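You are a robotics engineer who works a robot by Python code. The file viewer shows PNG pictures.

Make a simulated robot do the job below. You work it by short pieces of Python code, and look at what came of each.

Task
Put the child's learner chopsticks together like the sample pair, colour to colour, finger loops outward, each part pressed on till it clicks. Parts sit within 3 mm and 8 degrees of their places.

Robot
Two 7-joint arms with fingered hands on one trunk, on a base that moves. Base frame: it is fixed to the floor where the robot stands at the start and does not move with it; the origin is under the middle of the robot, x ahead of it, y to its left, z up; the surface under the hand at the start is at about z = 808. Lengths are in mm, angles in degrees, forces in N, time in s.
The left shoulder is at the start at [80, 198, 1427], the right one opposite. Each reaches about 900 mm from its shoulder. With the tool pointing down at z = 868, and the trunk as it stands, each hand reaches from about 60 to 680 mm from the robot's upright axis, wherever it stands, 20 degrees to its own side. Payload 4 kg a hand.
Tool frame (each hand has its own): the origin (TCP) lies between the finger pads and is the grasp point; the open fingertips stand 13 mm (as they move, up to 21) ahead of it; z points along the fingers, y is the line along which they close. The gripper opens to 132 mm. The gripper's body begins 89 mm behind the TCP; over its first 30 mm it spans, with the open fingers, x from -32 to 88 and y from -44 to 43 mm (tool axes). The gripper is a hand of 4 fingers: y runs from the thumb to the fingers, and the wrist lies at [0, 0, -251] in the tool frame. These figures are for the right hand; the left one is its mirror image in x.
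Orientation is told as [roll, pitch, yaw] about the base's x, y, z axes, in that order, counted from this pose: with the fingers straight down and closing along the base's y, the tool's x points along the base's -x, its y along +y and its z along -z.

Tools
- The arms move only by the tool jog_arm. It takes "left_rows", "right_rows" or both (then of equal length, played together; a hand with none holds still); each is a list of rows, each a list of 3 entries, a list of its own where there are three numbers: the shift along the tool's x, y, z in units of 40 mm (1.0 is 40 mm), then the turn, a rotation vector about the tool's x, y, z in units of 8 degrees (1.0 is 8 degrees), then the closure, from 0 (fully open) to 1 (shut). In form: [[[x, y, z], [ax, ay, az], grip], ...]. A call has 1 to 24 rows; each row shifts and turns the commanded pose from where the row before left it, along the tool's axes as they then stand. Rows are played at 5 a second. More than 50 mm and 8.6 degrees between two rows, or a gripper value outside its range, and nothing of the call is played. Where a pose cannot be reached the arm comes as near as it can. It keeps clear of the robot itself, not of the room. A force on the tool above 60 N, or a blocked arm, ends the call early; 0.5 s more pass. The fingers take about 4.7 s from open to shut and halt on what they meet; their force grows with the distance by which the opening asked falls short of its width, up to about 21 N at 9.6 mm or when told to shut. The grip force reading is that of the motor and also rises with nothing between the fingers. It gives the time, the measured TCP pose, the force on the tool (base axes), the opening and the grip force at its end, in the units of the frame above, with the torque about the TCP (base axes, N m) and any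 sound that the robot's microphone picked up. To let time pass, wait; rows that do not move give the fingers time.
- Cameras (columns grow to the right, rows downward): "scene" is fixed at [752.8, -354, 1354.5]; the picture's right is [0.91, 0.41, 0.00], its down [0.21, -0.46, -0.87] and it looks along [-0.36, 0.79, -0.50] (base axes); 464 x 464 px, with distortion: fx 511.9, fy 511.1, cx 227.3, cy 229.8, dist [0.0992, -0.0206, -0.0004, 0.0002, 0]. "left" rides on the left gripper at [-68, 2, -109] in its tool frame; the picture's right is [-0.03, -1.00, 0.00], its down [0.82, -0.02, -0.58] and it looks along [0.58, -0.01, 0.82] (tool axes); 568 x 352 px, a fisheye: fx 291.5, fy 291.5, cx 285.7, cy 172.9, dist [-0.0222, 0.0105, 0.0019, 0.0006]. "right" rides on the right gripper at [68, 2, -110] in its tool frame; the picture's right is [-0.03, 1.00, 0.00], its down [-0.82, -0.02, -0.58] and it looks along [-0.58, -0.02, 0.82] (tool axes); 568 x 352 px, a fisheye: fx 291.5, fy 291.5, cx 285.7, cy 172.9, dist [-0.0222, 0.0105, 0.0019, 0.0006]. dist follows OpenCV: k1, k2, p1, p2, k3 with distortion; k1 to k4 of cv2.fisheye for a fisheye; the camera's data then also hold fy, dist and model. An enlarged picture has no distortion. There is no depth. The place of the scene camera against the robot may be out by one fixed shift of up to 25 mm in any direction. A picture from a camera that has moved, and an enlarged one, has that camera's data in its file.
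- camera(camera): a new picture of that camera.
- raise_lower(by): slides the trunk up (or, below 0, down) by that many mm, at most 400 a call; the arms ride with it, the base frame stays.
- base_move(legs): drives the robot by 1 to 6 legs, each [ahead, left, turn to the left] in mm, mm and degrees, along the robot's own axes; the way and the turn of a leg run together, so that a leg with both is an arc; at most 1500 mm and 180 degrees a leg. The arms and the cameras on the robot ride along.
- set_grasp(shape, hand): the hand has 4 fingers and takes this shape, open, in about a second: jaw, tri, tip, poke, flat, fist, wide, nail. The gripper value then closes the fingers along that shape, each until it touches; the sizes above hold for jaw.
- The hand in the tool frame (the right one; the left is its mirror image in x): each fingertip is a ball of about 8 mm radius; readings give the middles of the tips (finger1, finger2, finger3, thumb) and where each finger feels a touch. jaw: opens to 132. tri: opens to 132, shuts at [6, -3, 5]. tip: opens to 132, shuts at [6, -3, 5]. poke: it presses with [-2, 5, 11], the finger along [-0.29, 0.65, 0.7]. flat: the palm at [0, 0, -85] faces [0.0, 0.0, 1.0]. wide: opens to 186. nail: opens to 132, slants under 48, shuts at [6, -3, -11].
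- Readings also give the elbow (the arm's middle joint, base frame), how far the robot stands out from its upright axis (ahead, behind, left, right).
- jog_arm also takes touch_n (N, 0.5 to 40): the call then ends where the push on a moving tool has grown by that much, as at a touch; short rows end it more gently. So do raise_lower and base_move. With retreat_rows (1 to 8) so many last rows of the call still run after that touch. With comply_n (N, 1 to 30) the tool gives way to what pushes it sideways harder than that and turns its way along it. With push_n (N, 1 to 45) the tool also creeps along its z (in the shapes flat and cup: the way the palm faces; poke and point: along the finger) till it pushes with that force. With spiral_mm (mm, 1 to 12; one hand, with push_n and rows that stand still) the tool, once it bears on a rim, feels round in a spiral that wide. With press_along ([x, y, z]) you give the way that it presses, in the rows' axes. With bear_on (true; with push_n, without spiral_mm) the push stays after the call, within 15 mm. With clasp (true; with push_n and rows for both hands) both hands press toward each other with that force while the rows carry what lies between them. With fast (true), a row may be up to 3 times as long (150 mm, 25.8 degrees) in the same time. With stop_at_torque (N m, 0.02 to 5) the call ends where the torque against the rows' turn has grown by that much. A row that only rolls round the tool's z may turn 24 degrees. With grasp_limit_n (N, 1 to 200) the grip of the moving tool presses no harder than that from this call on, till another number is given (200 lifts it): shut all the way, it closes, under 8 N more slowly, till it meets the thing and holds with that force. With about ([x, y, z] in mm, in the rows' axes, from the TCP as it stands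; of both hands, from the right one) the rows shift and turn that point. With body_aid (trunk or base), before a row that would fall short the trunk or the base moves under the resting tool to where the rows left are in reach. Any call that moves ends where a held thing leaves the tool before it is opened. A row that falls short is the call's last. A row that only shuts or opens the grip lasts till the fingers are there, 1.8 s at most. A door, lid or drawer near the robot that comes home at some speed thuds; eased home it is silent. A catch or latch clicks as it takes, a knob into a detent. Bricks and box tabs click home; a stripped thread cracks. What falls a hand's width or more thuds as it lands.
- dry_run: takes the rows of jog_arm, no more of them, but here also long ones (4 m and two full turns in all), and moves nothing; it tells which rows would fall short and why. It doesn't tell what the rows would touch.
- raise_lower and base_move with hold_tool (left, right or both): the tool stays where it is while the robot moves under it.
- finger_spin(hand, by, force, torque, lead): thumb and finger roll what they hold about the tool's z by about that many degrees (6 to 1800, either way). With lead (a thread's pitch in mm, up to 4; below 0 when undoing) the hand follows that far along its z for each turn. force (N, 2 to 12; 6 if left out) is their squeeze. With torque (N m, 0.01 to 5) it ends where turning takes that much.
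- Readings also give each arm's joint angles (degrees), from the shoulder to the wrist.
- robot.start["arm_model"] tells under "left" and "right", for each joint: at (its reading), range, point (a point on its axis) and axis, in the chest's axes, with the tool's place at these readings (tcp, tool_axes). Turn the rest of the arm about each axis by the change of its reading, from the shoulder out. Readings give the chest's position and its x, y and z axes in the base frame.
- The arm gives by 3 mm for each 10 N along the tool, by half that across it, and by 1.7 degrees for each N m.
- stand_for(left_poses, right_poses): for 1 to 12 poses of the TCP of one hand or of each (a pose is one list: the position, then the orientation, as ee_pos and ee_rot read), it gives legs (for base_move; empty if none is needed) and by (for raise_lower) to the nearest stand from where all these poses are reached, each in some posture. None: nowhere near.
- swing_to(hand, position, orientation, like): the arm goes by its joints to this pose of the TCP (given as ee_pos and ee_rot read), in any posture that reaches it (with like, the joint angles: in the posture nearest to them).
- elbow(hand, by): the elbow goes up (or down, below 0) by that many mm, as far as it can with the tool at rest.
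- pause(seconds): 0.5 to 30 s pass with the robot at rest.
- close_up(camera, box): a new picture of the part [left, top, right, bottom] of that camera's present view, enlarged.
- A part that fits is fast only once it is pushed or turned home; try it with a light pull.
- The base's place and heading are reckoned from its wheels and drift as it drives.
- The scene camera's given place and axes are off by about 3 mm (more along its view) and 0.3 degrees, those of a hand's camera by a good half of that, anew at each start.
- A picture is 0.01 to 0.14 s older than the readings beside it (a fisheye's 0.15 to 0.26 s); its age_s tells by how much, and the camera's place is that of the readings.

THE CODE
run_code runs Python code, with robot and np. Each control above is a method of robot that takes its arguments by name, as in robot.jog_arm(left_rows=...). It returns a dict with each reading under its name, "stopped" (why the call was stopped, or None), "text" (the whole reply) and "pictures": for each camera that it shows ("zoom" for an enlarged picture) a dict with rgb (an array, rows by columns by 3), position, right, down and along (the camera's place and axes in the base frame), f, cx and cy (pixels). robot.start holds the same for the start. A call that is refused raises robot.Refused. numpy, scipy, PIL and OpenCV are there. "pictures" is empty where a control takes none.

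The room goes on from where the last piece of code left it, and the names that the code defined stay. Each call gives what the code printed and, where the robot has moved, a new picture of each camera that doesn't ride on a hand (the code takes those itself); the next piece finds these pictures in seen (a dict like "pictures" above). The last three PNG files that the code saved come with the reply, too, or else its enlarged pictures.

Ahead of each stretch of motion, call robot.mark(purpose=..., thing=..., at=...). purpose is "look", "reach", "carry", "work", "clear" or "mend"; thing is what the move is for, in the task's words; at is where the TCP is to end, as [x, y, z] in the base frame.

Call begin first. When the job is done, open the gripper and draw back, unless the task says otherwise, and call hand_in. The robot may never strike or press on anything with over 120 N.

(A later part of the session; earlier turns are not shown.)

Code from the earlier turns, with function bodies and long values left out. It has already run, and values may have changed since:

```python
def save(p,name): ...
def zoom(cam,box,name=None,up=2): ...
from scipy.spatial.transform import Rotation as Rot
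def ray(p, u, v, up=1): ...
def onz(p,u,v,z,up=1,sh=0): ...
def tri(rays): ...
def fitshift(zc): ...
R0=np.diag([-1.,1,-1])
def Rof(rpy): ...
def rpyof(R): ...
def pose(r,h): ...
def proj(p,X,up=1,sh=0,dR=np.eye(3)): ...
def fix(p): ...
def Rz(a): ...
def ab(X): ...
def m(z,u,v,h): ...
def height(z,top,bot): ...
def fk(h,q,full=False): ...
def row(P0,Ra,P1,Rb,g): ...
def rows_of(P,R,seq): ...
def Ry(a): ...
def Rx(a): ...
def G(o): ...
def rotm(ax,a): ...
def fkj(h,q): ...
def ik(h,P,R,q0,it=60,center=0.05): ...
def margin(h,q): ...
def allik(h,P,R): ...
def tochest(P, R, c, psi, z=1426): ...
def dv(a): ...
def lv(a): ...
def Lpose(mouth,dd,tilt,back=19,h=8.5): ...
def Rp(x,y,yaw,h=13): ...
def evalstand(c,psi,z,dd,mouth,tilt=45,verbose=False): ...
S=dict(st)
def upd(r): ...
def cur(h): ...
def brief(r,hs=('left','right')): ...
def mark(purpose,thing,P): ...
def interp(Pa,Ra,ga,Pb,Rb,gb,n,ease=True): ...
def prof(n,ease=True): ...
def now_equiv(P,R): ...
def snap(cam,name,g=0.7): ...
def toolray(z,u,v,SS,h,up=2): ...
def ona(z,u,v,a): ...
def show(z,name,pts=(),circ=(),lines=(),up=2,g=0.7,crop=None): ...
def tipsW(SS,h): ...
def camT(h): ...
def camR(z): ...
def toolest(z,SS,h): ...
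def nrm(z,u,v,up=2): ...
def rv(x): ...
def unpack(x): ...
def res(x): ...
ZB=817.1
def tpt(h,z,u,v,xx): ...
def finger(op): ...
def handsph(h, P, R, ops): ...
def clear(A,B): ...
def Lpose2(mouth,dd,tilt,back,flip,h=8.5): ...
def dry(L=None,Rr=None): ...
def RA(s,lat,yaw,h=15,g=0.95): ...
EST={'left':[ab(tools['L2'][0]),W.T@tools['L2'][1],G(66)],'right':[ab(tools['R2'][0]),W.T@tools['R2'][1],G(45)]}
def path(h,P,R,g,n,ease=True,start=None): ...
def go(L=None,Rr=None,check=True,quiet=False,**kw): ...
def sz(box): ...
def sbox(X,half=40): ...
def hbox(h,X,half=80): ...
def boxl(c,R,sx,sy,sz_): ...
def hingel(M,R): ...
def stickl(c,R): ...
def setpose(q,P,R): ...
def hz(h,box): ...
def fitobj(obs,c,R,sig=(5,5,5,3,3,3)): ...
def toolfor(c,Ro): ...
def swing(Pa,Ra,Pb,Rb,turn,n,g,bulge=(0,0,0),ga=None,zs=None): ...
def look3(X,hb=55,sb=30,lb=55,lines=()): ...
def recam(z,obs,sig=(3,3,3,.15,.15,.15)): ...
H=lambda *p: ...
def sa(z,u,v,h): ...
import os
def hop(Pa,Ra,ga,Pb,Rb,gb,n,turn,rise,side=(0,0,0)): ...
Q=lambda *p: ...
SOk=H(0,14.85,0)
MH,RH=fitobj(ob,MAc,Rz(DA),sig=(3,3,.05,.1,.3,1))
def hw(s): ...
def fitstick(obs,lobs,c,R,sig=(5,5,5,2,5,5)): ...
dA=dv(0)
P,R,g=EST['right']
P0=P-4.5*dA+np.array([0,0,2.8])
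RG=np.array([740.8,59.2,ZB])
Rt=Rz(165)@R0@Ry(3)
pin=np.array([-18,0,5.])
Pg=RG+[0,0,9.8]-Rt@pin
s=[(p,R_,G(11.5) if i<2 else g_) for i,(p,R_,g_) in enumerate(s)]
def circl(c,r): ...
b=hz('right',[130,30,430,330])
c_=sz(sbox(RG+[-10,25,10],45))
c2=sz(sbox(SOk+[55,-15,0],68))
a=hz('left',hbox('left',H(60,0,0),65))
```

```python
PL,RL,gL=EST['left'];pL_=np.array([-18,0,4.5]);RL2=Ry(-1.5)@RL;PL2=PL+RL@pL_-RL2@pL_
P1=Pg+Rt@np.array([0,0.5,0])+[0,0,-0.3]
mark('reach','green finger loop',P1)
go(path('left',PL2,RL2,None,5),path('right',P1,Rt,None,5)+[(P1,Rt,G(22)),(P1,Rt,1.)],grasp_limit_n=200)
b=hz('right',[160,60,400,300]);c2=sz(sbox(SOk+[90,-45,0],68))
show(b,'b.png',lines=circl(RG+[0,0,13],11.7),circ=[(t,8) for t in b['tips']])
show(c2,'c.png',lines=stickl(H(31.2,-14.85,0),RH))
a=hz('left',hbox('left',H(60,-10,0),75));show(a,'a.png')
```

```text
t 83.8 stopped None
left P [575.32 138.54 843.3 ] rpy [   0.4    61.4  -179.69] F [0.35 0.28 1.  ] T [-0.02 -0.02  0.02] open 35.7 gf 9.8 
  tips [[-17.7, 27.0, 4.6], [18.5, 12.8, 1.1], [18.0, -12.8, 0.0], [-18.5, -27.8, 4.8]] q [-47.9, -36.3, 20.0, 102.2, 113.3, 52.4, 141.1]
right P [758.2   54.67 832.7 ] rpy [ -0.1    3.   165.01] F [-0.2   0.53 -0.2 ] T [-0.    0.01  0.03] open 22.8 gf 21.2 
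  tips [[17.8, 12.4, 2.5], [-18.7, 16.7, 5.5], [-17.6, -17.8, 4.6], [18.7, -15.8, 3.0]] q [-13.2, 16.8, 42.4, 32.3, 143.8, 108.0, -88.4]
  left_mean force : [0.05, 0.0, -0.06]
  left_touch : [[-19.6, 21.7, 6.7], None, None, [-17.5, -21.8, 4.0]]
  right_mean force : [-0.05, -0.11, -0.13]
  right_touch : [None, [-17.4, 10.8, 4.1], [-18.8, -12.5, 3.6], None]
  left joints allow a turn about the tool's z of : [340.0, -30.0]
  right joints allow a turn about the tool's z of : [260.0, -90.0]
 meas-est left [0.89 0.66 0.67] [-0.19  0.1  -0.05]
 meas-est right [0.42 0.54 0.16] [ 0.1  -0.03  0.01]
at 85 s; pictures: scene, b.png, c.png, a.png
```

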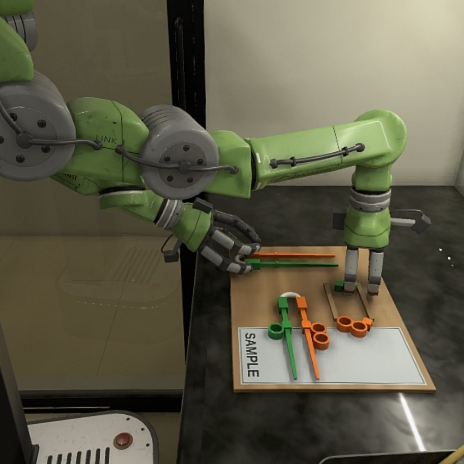

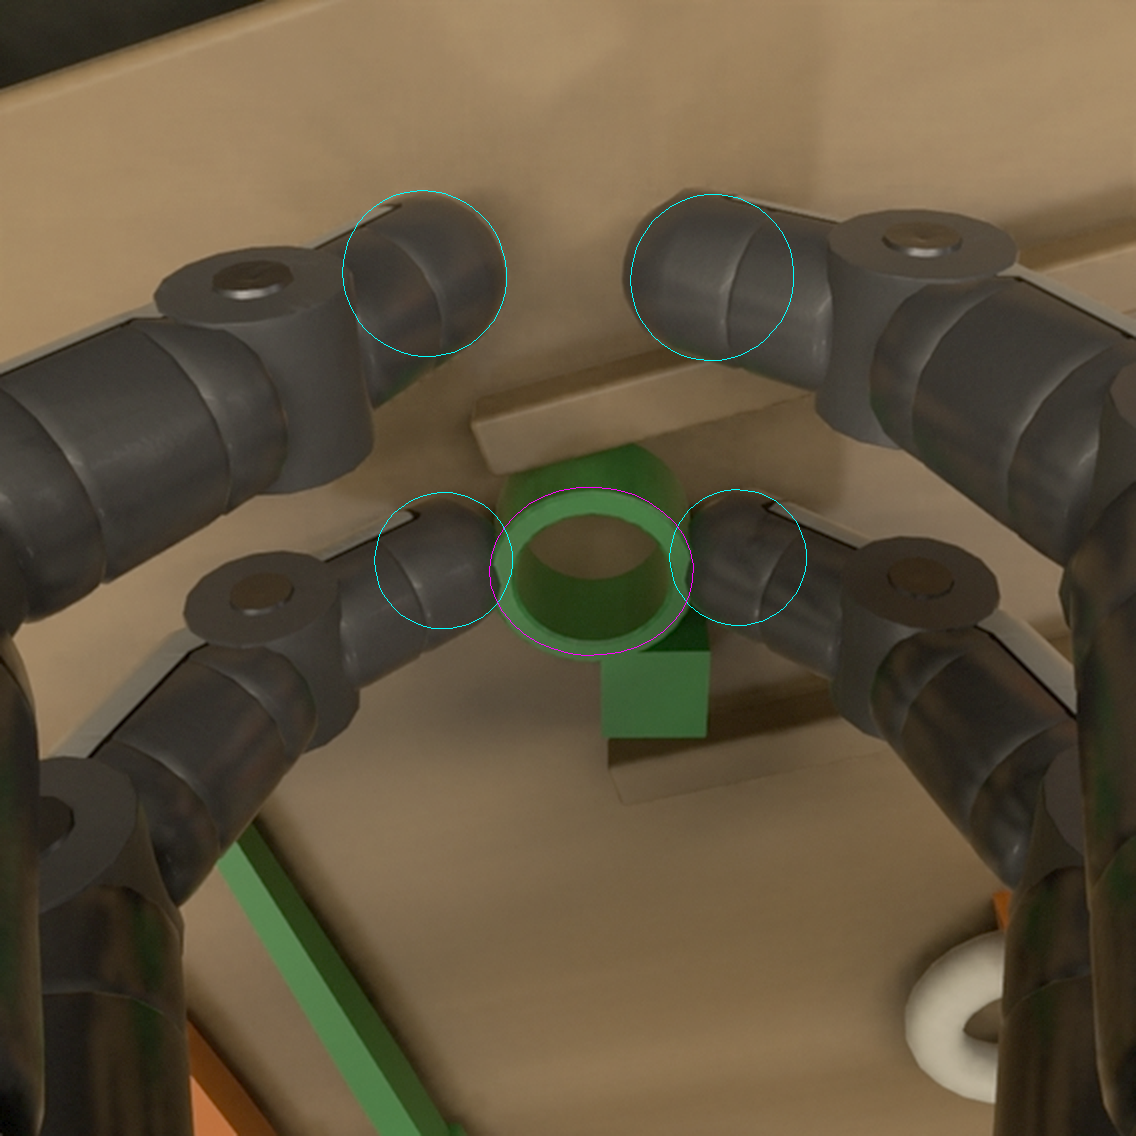

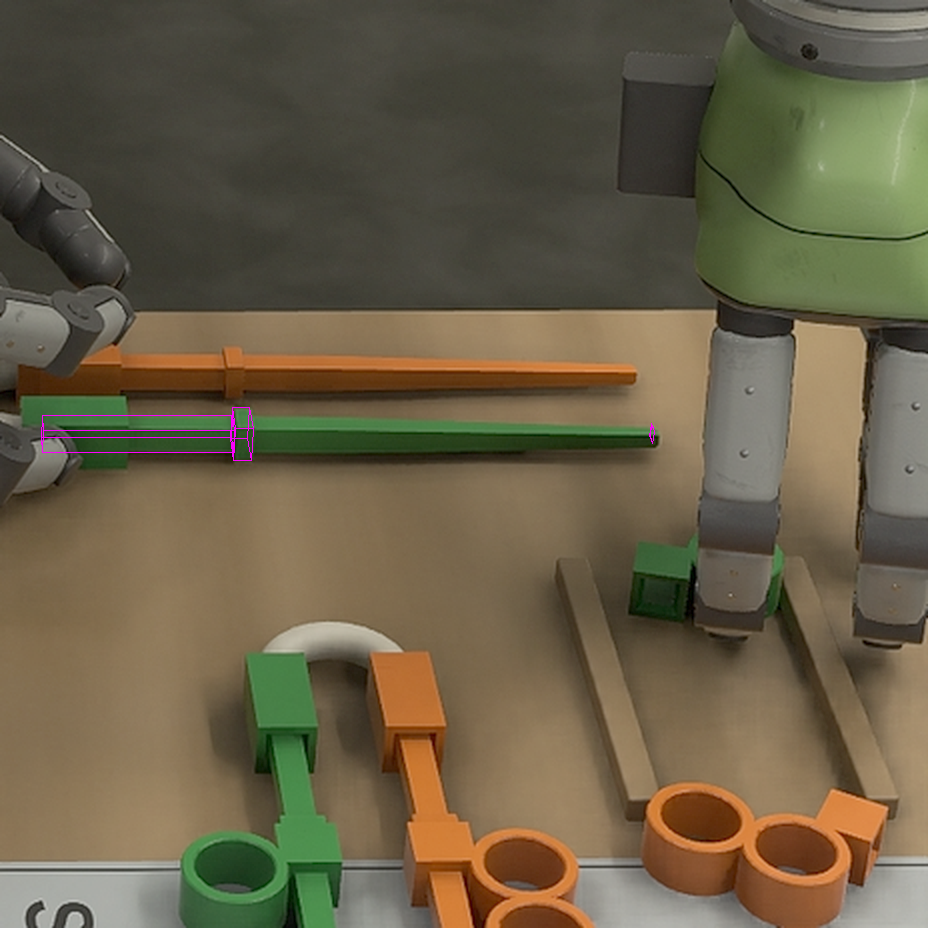

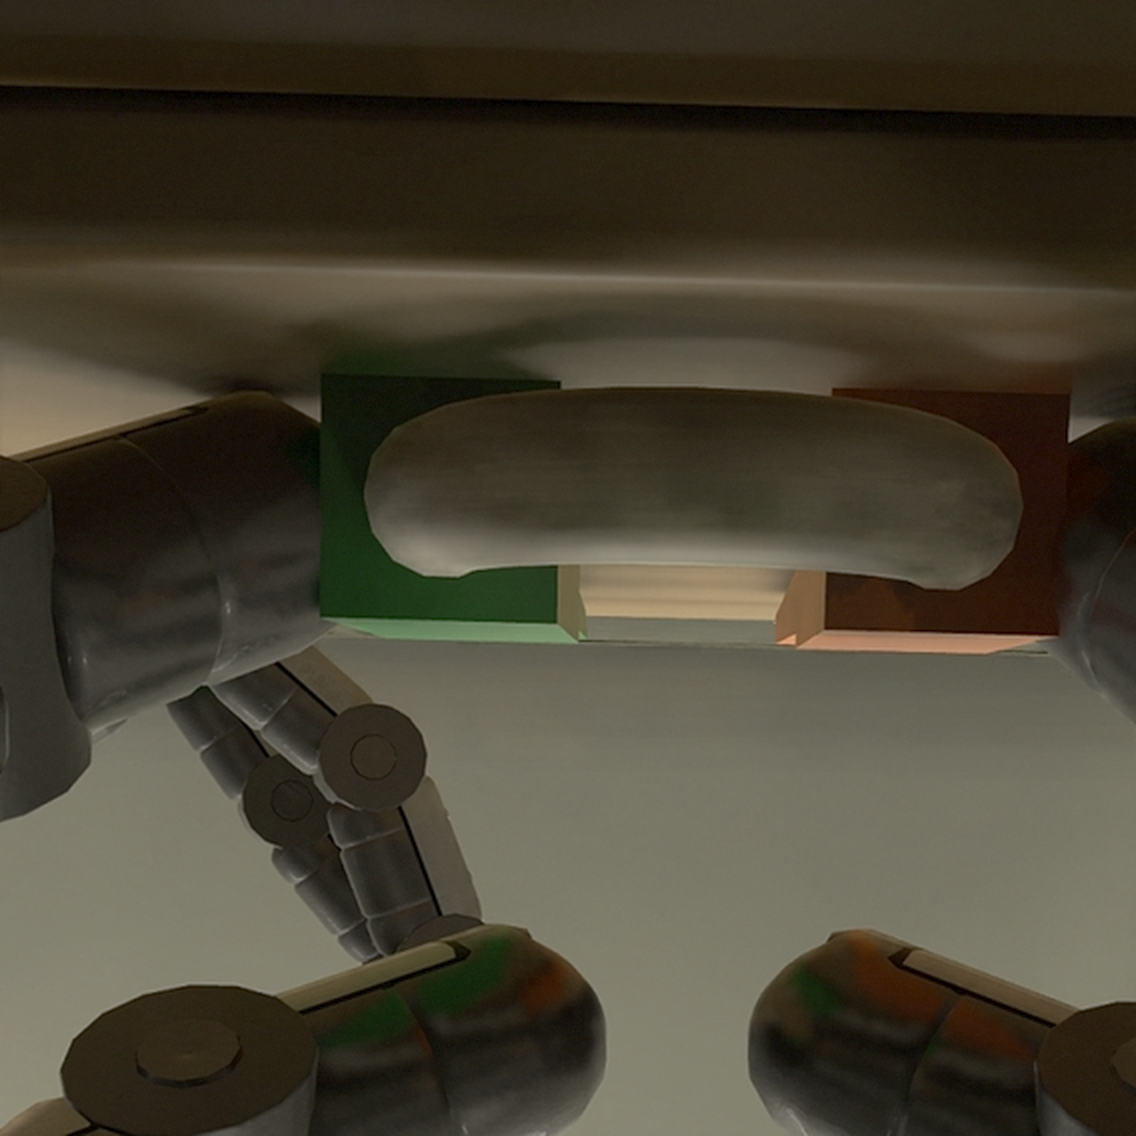

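```python
def sleevel(c,R,sgn=-1,two=False):
    L=boxl(c,R,13,13.5,13.5)
    for xx in([7.5,29.6] if two else [7.5]): L.append([c+R@(np.array([xx,sgn*17.3,6.3])+11.7*dv(t)) for t in range(0,361,10)])
    return L
c0=RG+[0,0,6.75]-Rz(74)@np.array([7.5,-17.3,0])
cv,Rv=fitobj([(b,(-6.5,-6.75,6.75),(710,651)),(b,(-6.5,6.75,6.75),(706,737)),(b,(6.5,6.75,6.75),(602,737)),(b,(7.5,-17.3,6.3),(592,574))],c0,Rz(74),sig=(3,3,0.5,1,1,5))
print(cv-[0,0,ZB],Rot.from_matrix(Rv).as_euler('xyz',degrees=True))
c5=sz(sbox(H(140,0,0),22));a5=hz('left',hbox('left',H(100,0,0),30));b5=hz('right',[40,150,240,350])
show(c5,'a.png');show(b5,'b.png');show(c2,'c.png',lines=sleevel(cv,Rv),crop=(500,450,928,700))
```

```text
fit d [-0.13 -0.05  0.13  0.7   0.39 -0.11] rms 0.041864074298490206
[721.97  56.71   6.88] [ 0.7   0.39 73.89]
at 87 s; pictures: a.png, b.png, c.png
```

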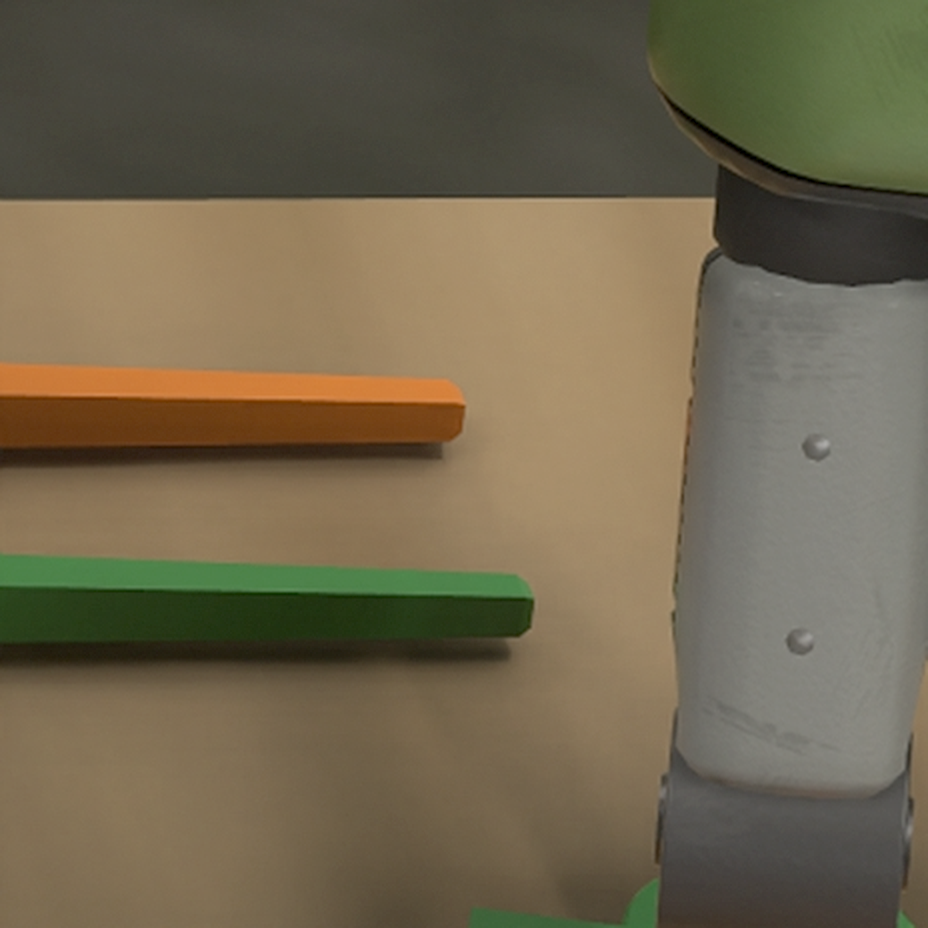

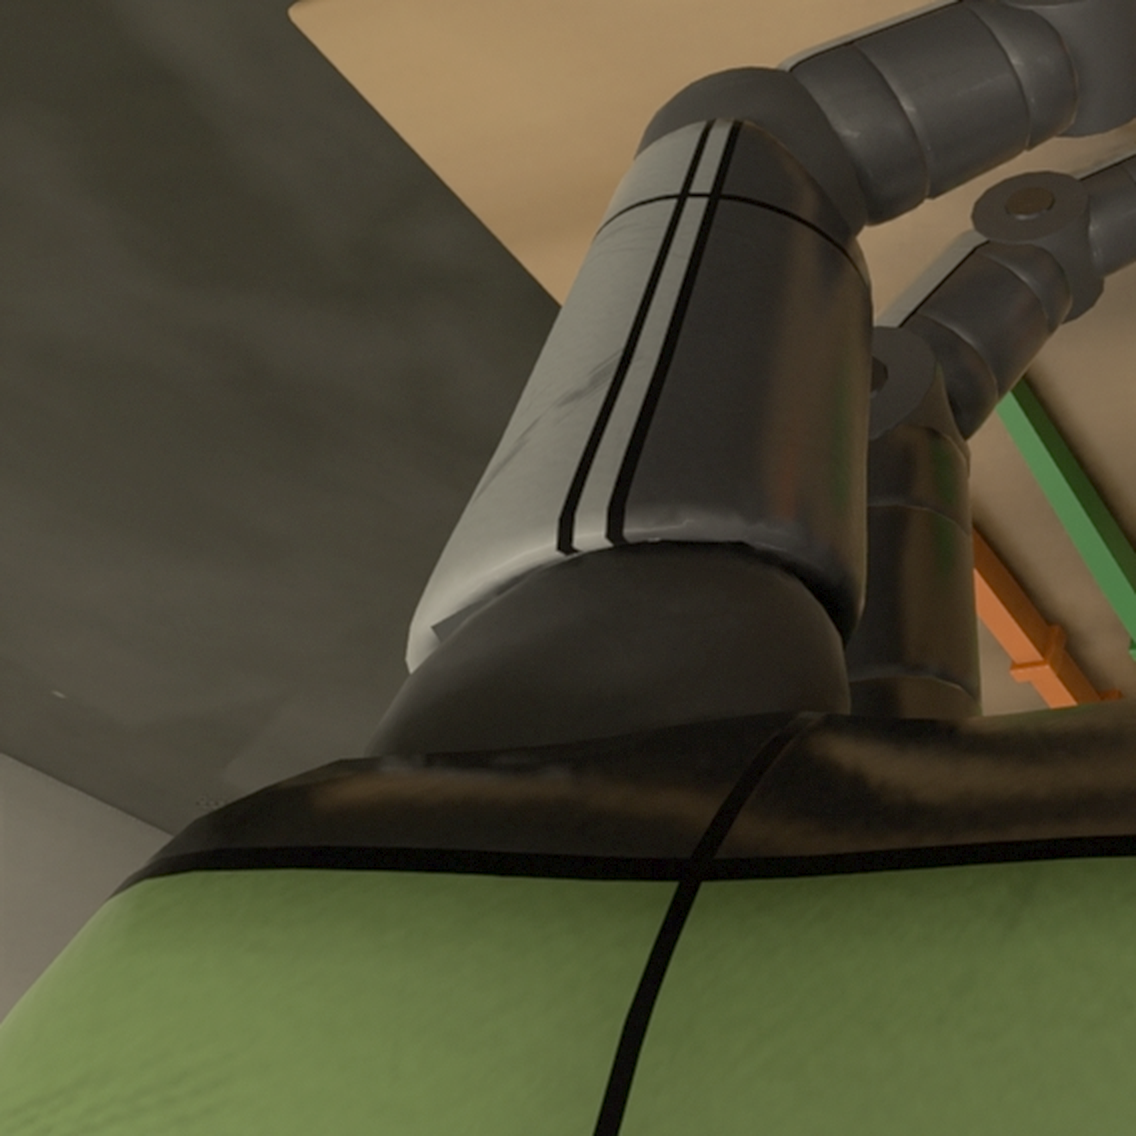

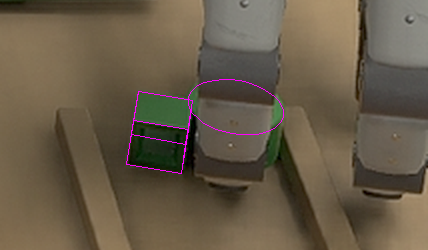

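```python
def onb(z,u,v,bb):
    o,d=ray(z,u,v,2);return o+d*(bb-o[1])/d[1]
print('tip top before/after',onb(c2,657,430,122.7)-[0,0,ZB],onb(c5,528,586,122.7)-[0,0,ZB])
P,R,g=EST['right'];inP=R.T@(cv-P);inR=R.T@Rz(73.9)
Pt,Rt=toolfor([734+6+6.5,122.7,ZB+7.8],Rz(0))
s=hop(P,R,g,Pt,Rt,g,17,-74,17,side=(8,0,0))
print(np.array([p+R_@inP-[0,0,ZB] for p,R_,g_ in s]).round(0).tolist())
mark('carry','green finger loop',Pt)
go(Rr=s)
T=np.array([734,122.7,ZB+6])
b=hz('right',hbox('right',T+[0,5,0],95));c_=sz(sbox(T,30));a=hz('left',hbox('left',H(60,-10,0),75))
show(a,'a.png');show(b,'b.png');show(c_,'c.png')
```

```text
tip top before/after [733.86 122.7    8.19] [734.02 122.7    6.27]
[[722.0, 57.0, 8.0], [722.0, 58.0, 10.0], [723.0, 61.0, 13.0], [725.0, 65.0, 16.0], [727.0, 71.0, 17.0], [730.0, 77.0, 19.0], [733.0, 84.0, 20.0], [735.0, 91.0, 20.0], [738.0, 98.0, 20.0], [740.0, 104.0, 20.0], [742.0, 109.0, 19.0], [744.0, 114.0, 18.0], [745.0, 118.0, 16.0], [746.0, 120.0, 14.0], [746.0, 122.0, 11.0], [746.0, 123.0, 9.0], [746.0, 123.0, 8.0]]
t 90.7 stopped None
left P [574.53 138.02 842.  ] rpy [   0.3    61.5  -179.59] F [-0.06  0.36 -0.7 ] T [-0.    0.01  0.  ] open 35.7 gf 9.6 
  tips [[-17.7, 27.0, 4.6], [18.5, 12.8, 1.1], [18.0, -12.8, 0.0], [-18.5, -27.8, 4.8]] q [-48.1, -36.3, 20.0, 102.3, 113.2, 52.6, 141.0]
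right P [754.64  86.4  834.  ] rpy [ 0.1   2.8  91.51] F [ 0.47 -0.65  0.4 ] T [-0.04  0.01 -0.02] open 19.5 gf 18.2 
  tips [[17.9, 3.6, -0.8], [-18.3, 16.0, 3.8], [-17.6, -17.0, 4.3], [17.6, -7.9, 0.5]] q [-17.1, 27.4, 28.7, 35.4, 140.1, 113.2, -13.6]
  left_touch : [[-18.4, 22.0, 5.6], None, None, [-18.8, -21.8, 4.9]]
  right_touch : [None, [-17.3, 10.5, 4.2], [-17.9, -13.1, 4.4], None]
  right joints allow a turn about the tool's z of : [190.0, -160.0]
 meas-est left [ 0.1   0.14 -0.63] [-0.14 -0.    0.14]
 meas-est right [ 0.69 -1.18  0.54] [0.2 0.1 0.4]
at 91 s; pictures: scene, a.png, b.png, c.png
```

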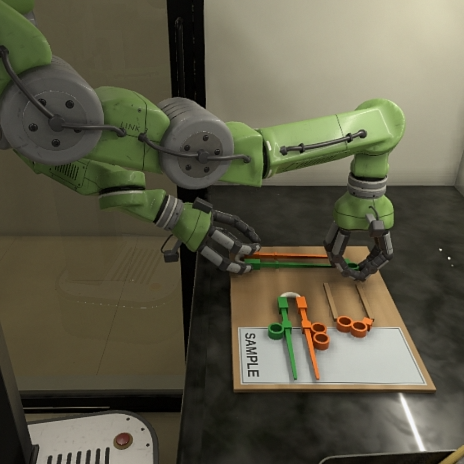

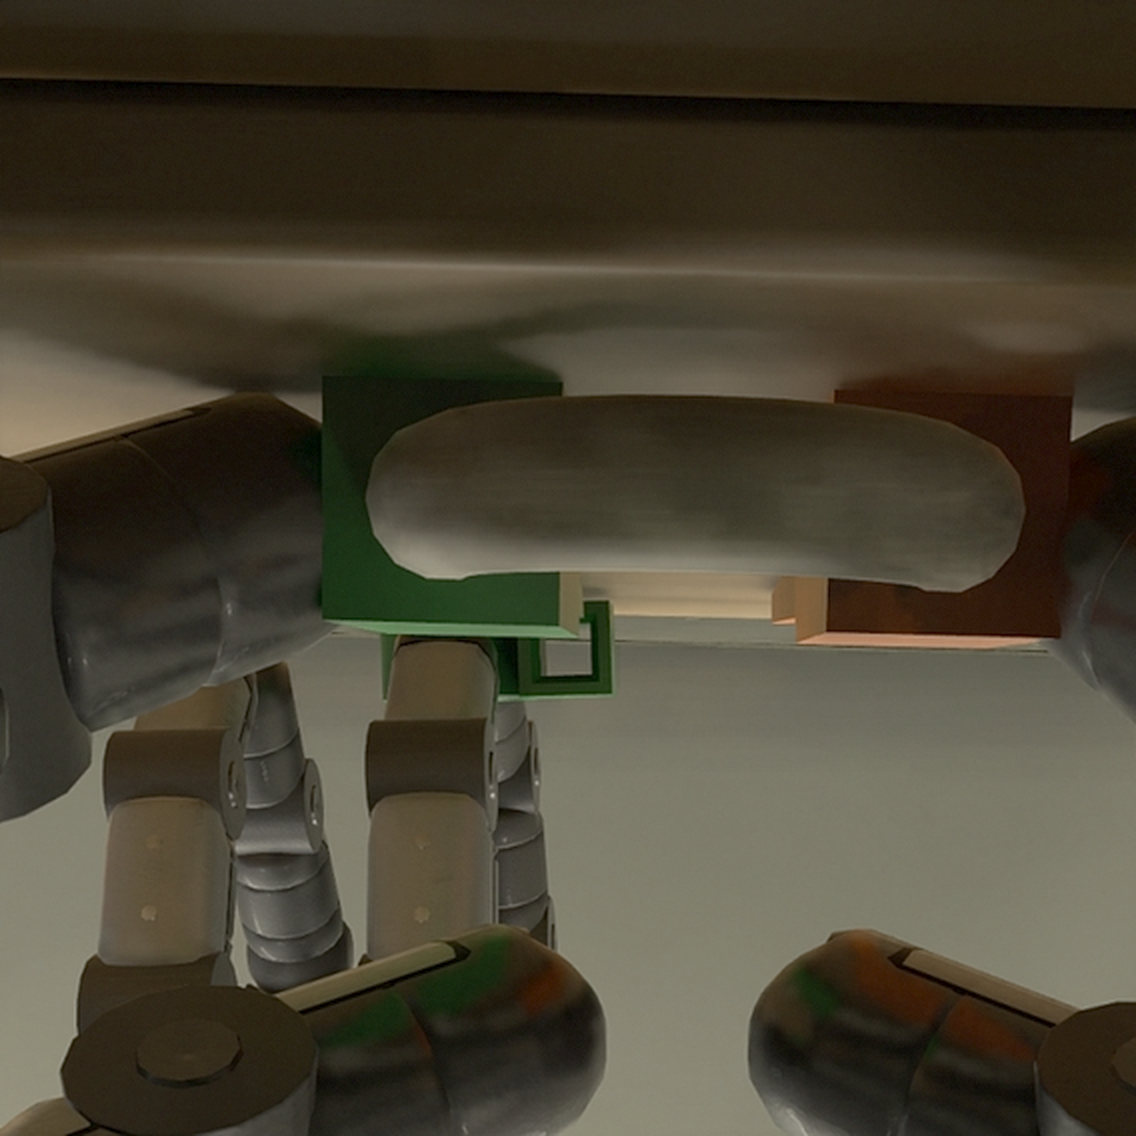

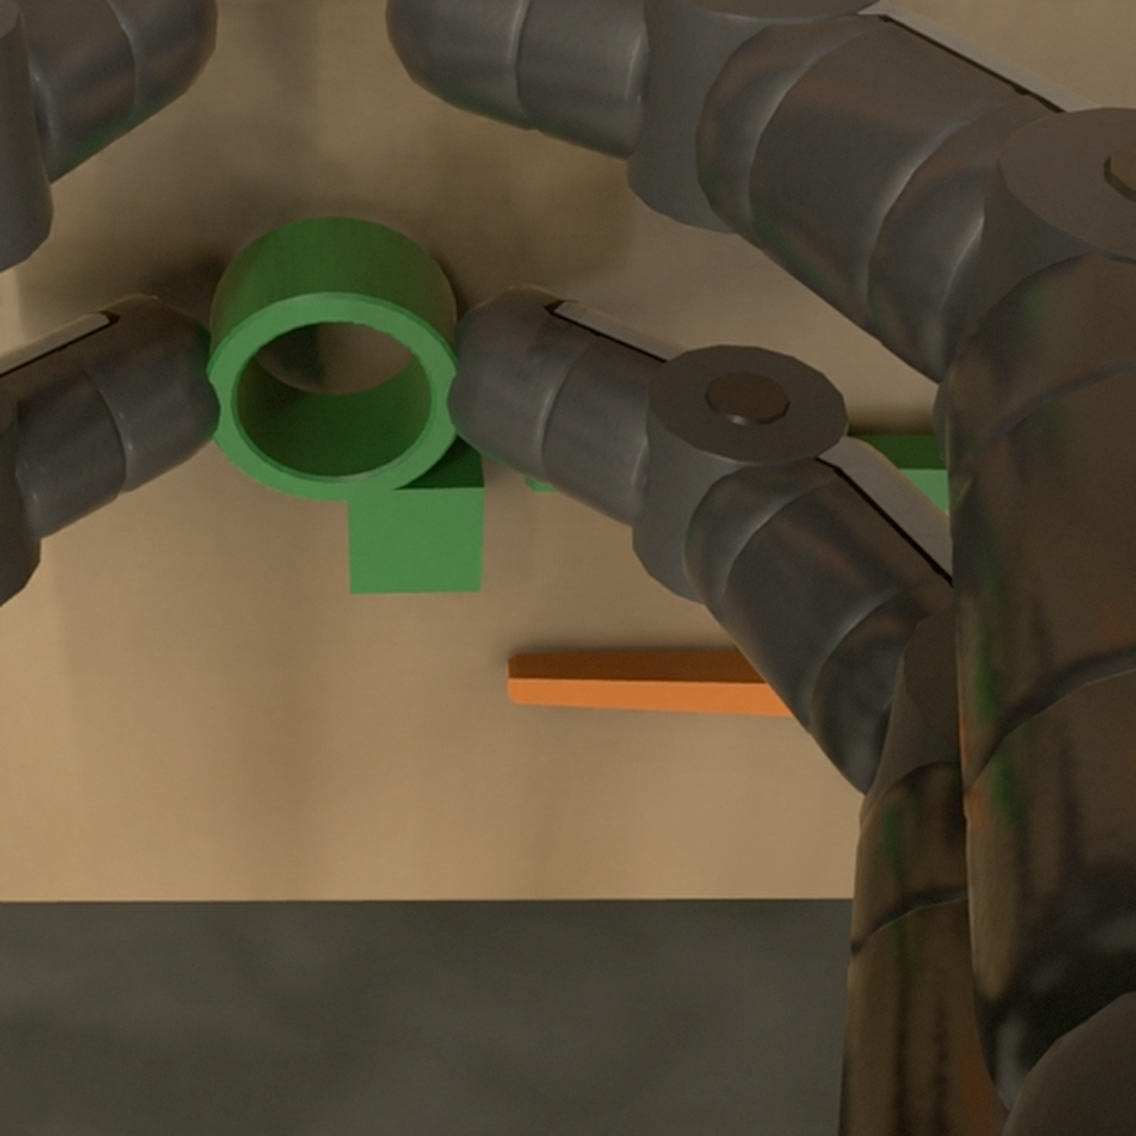

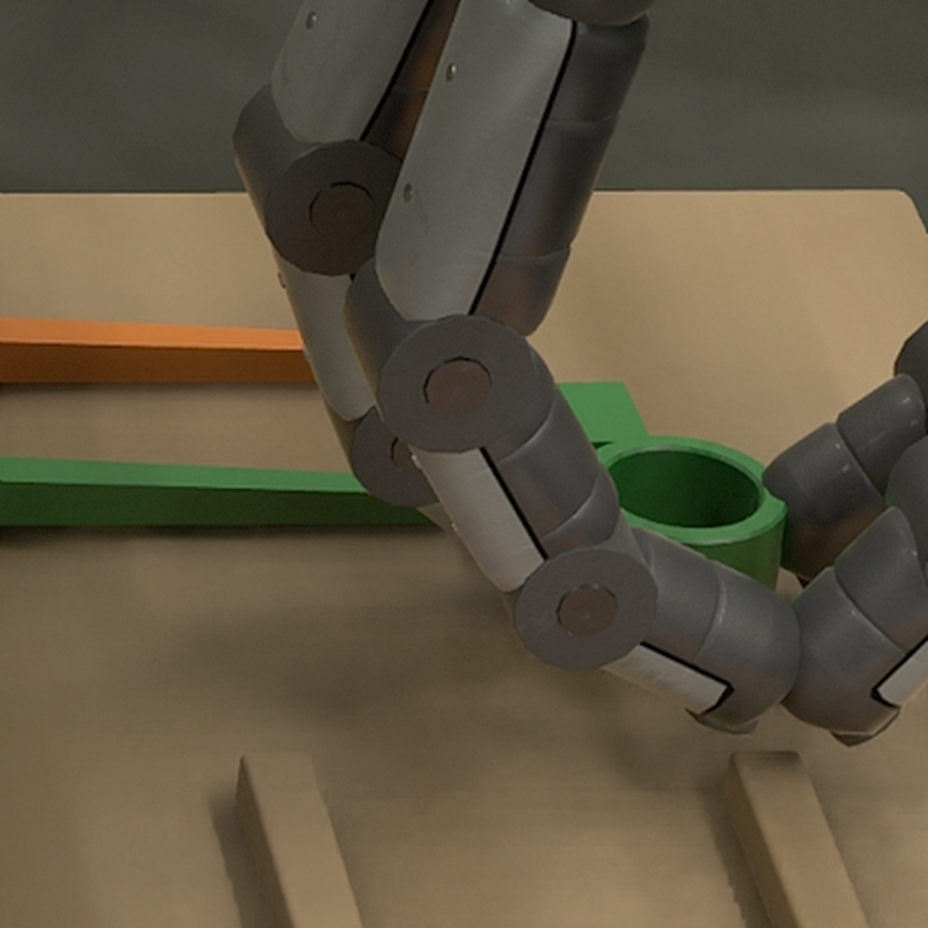

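```python
PL,RL,gL=EST['left'];RL2=Ry(-0.8)@RL;PL2=PL+RL@pL_-RL2@pL_+[0,0,-1.8]
mark('work','hinge, held flat on the board',PL2)
go([(PL2,RL2,G(30)),(PL2,RL2,1.0)],grasp_limit_n=200)
b=hz('right',hbox('right',T+[0,5,0],95));c_=sz(sbox(T+[-60,0,0],75));a=hz('left',hbox('left',H(60,-10,0),75))
show(a,'a.png',crop=(0,250,1136,800));show(b,'b.png');show(c_,'c.png',lines=stickl(H(31.2,-14.85,0),RH)+[[H(30,-14.85-3.5,3.5),H(48,-14.85-3.5,3.5),H(141,-14.85-1.95,1.95)]],crop=(0,250,928,650))
```

```text
t 91.8 stopped None
left P [576.31 137.1  842.  ] rpy [   0.3    62.6  -179.79] F [ 0.68 -0.2   3.6 ] T [0.08 0.01 0.  ] open 33.8 gf 19.9 
  tips [[-17.7, 27.0, 4.6], [18.4, 6.4, -1.3], [17.5, -6.4, -0.6], [-18.5, -27.8, 4.8]] q [-48.5, -35.8, 19.2, 101.8, 111.2, 51.9, 143.4]
right P [754.46  86.49 833.9 ] rpy [ 0.1   2.8  91.51] F [-0.65  0.51 -0.5 ] T [-0.03 -0.01 -0.02] open 19.6 gf 3.7 
  tips [[17.9, 3.6, -0.8], [-18.3, 16.0, 3.8], [-17.6, -17.0, 4.3], [17.6, -7.7, -0.4]] q [-17.1, 27.4, 28.6, 35.3, 140.2, 113.2, -13.6]
  left_touch : [[-19.5, 22.0, 5.4], None, None, [-19.0, -23.9, 6.1]]
  right_touch : [None, [-18.1, 10.4, 4.3], [-18.4, -11.9, 4.0], None]
  left joints allow a turn about the tool's z of : [340.0, -30.0]
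 meas-est left [ 2.13 -0.78  1.11] [-0.14 -0.3  -0.06]
 meas-est right [ 0.5  -1.09  0.44] [0.2 0.1 0.4]
at 92 s; pictures: scene, a.png, b.png, c.png
```

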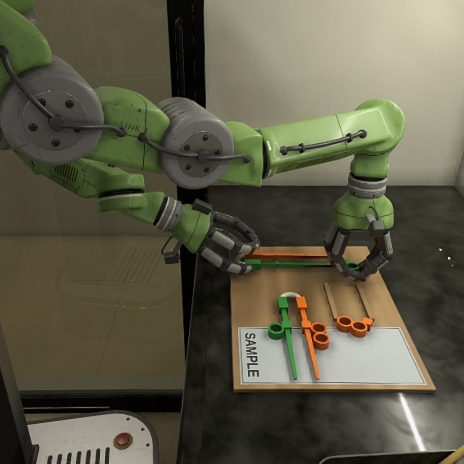

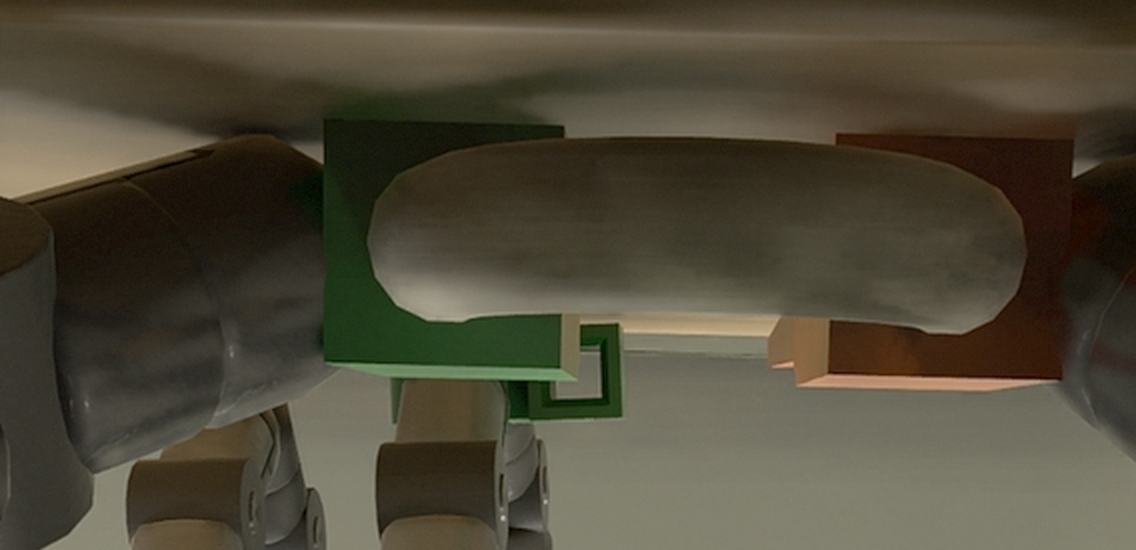

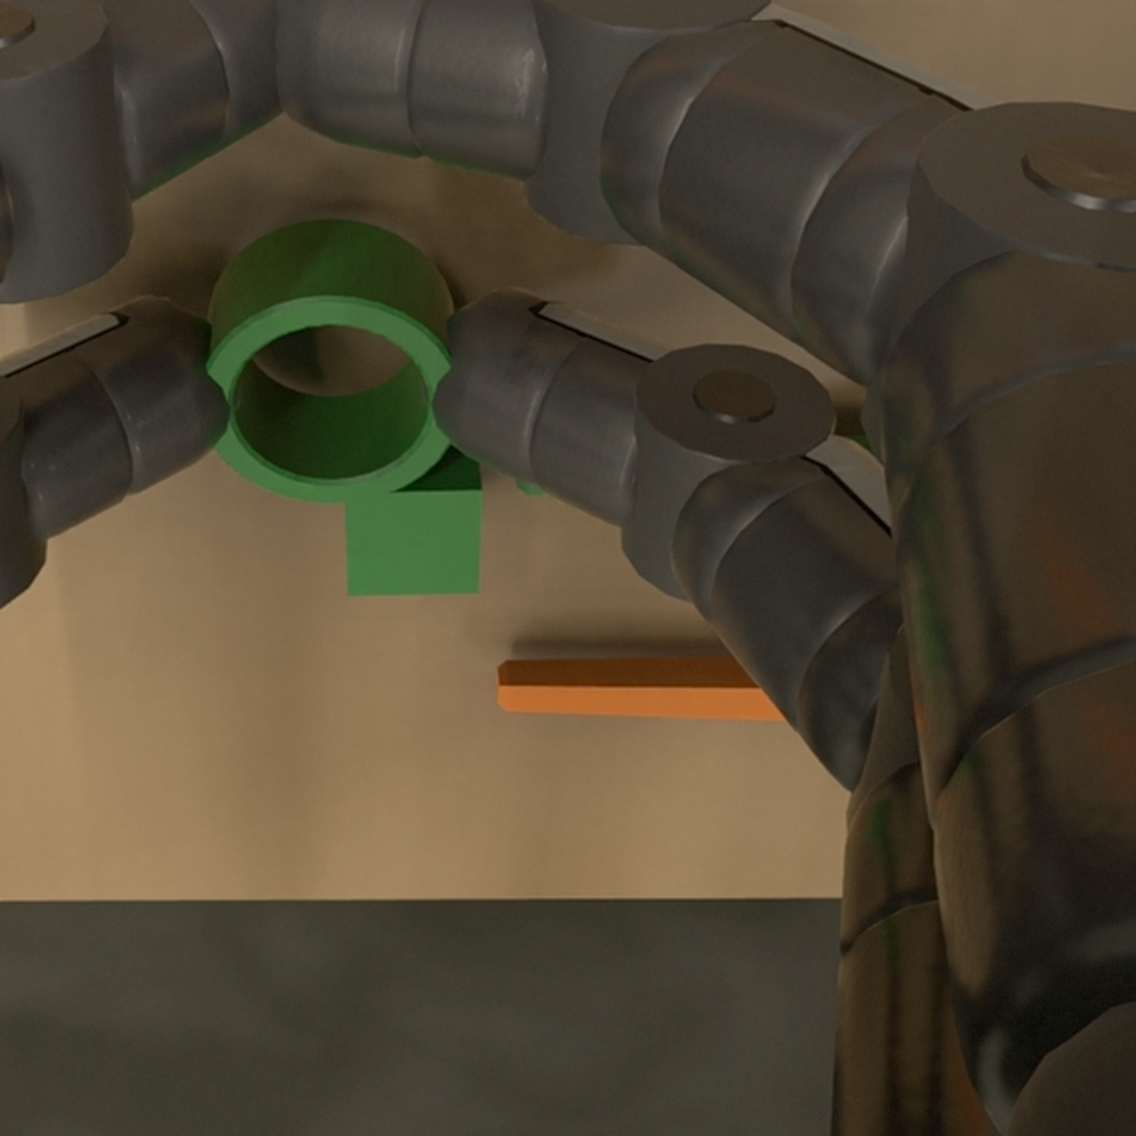

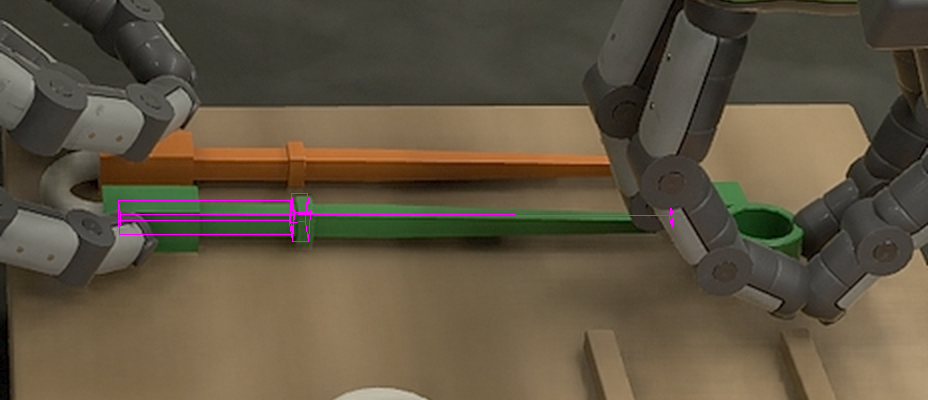

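```python
c6=sz(sbox(T+[-10,0,0],32));show(c6,'a.png')
a6=hz('left',hbox('left',T+[0,10,0],30));show(a6,'b.png')
```

```text
at 94 s; pictures: a.png, b.png
```

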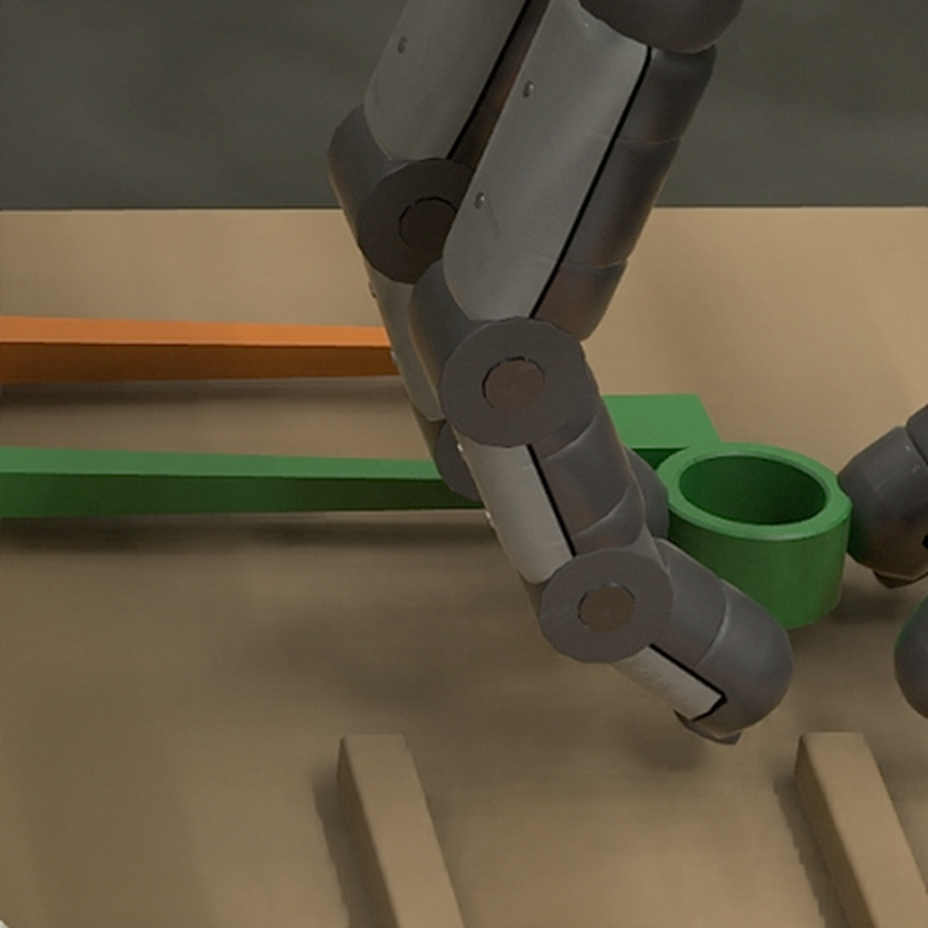

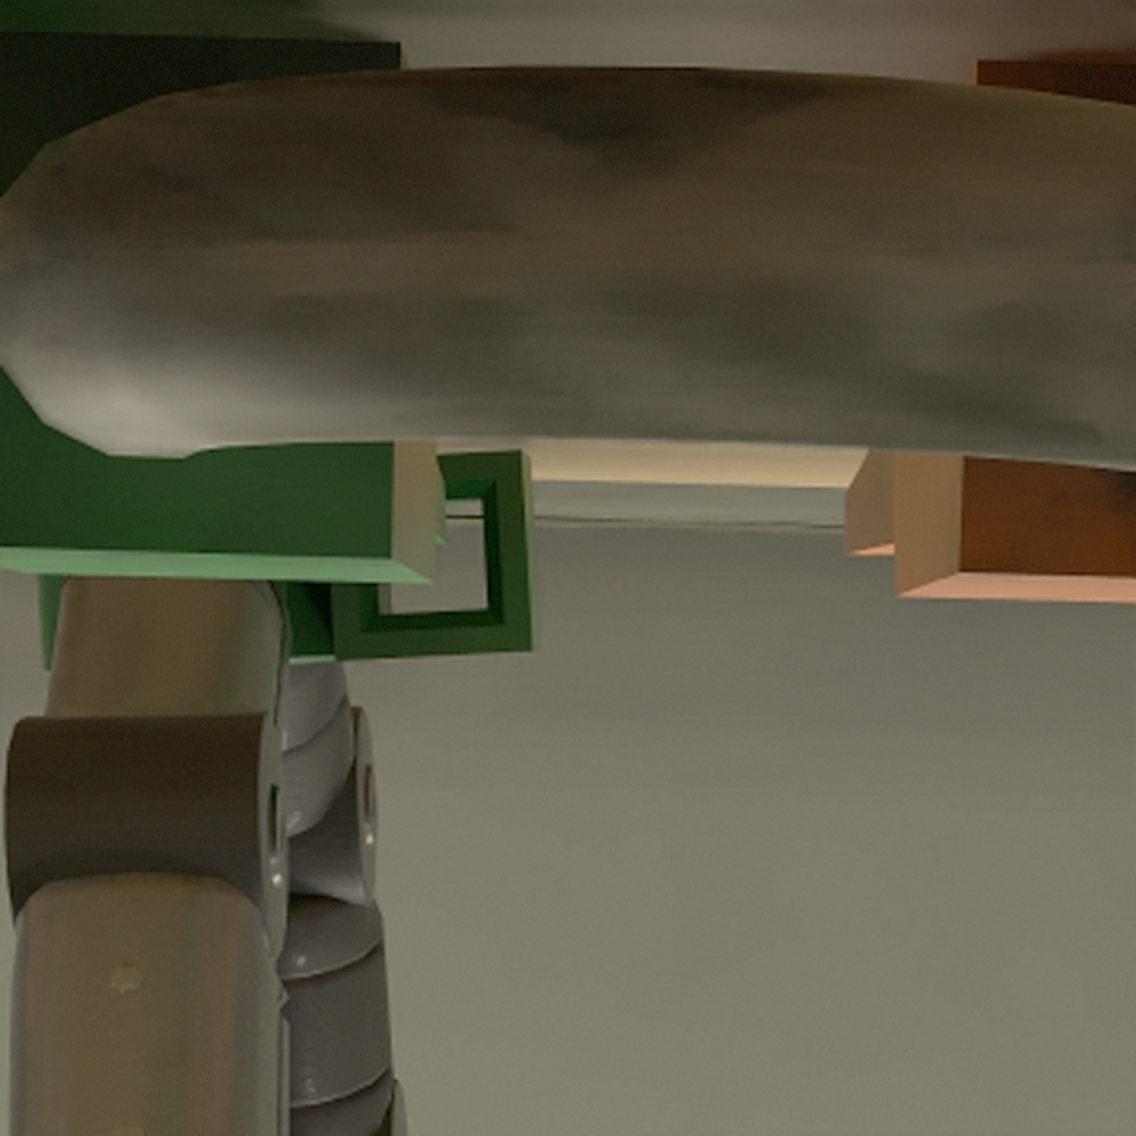

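```python
b=hz('right',hbox('right',T+[0,5,0],95));c6=sz(sbox(T+[-10,0,0],32));a6=hz('left',hbox('left',T+[0,10,0],30))
show(b,'a.png',crop=(0,150,1136,800));show(c6,'b.png',crop=(0,250,928,650));show(a6,'c.png',crop=(0,350,1136,750))
```

```text
at 96 s; pictures: a.png, b.png, c.png
```

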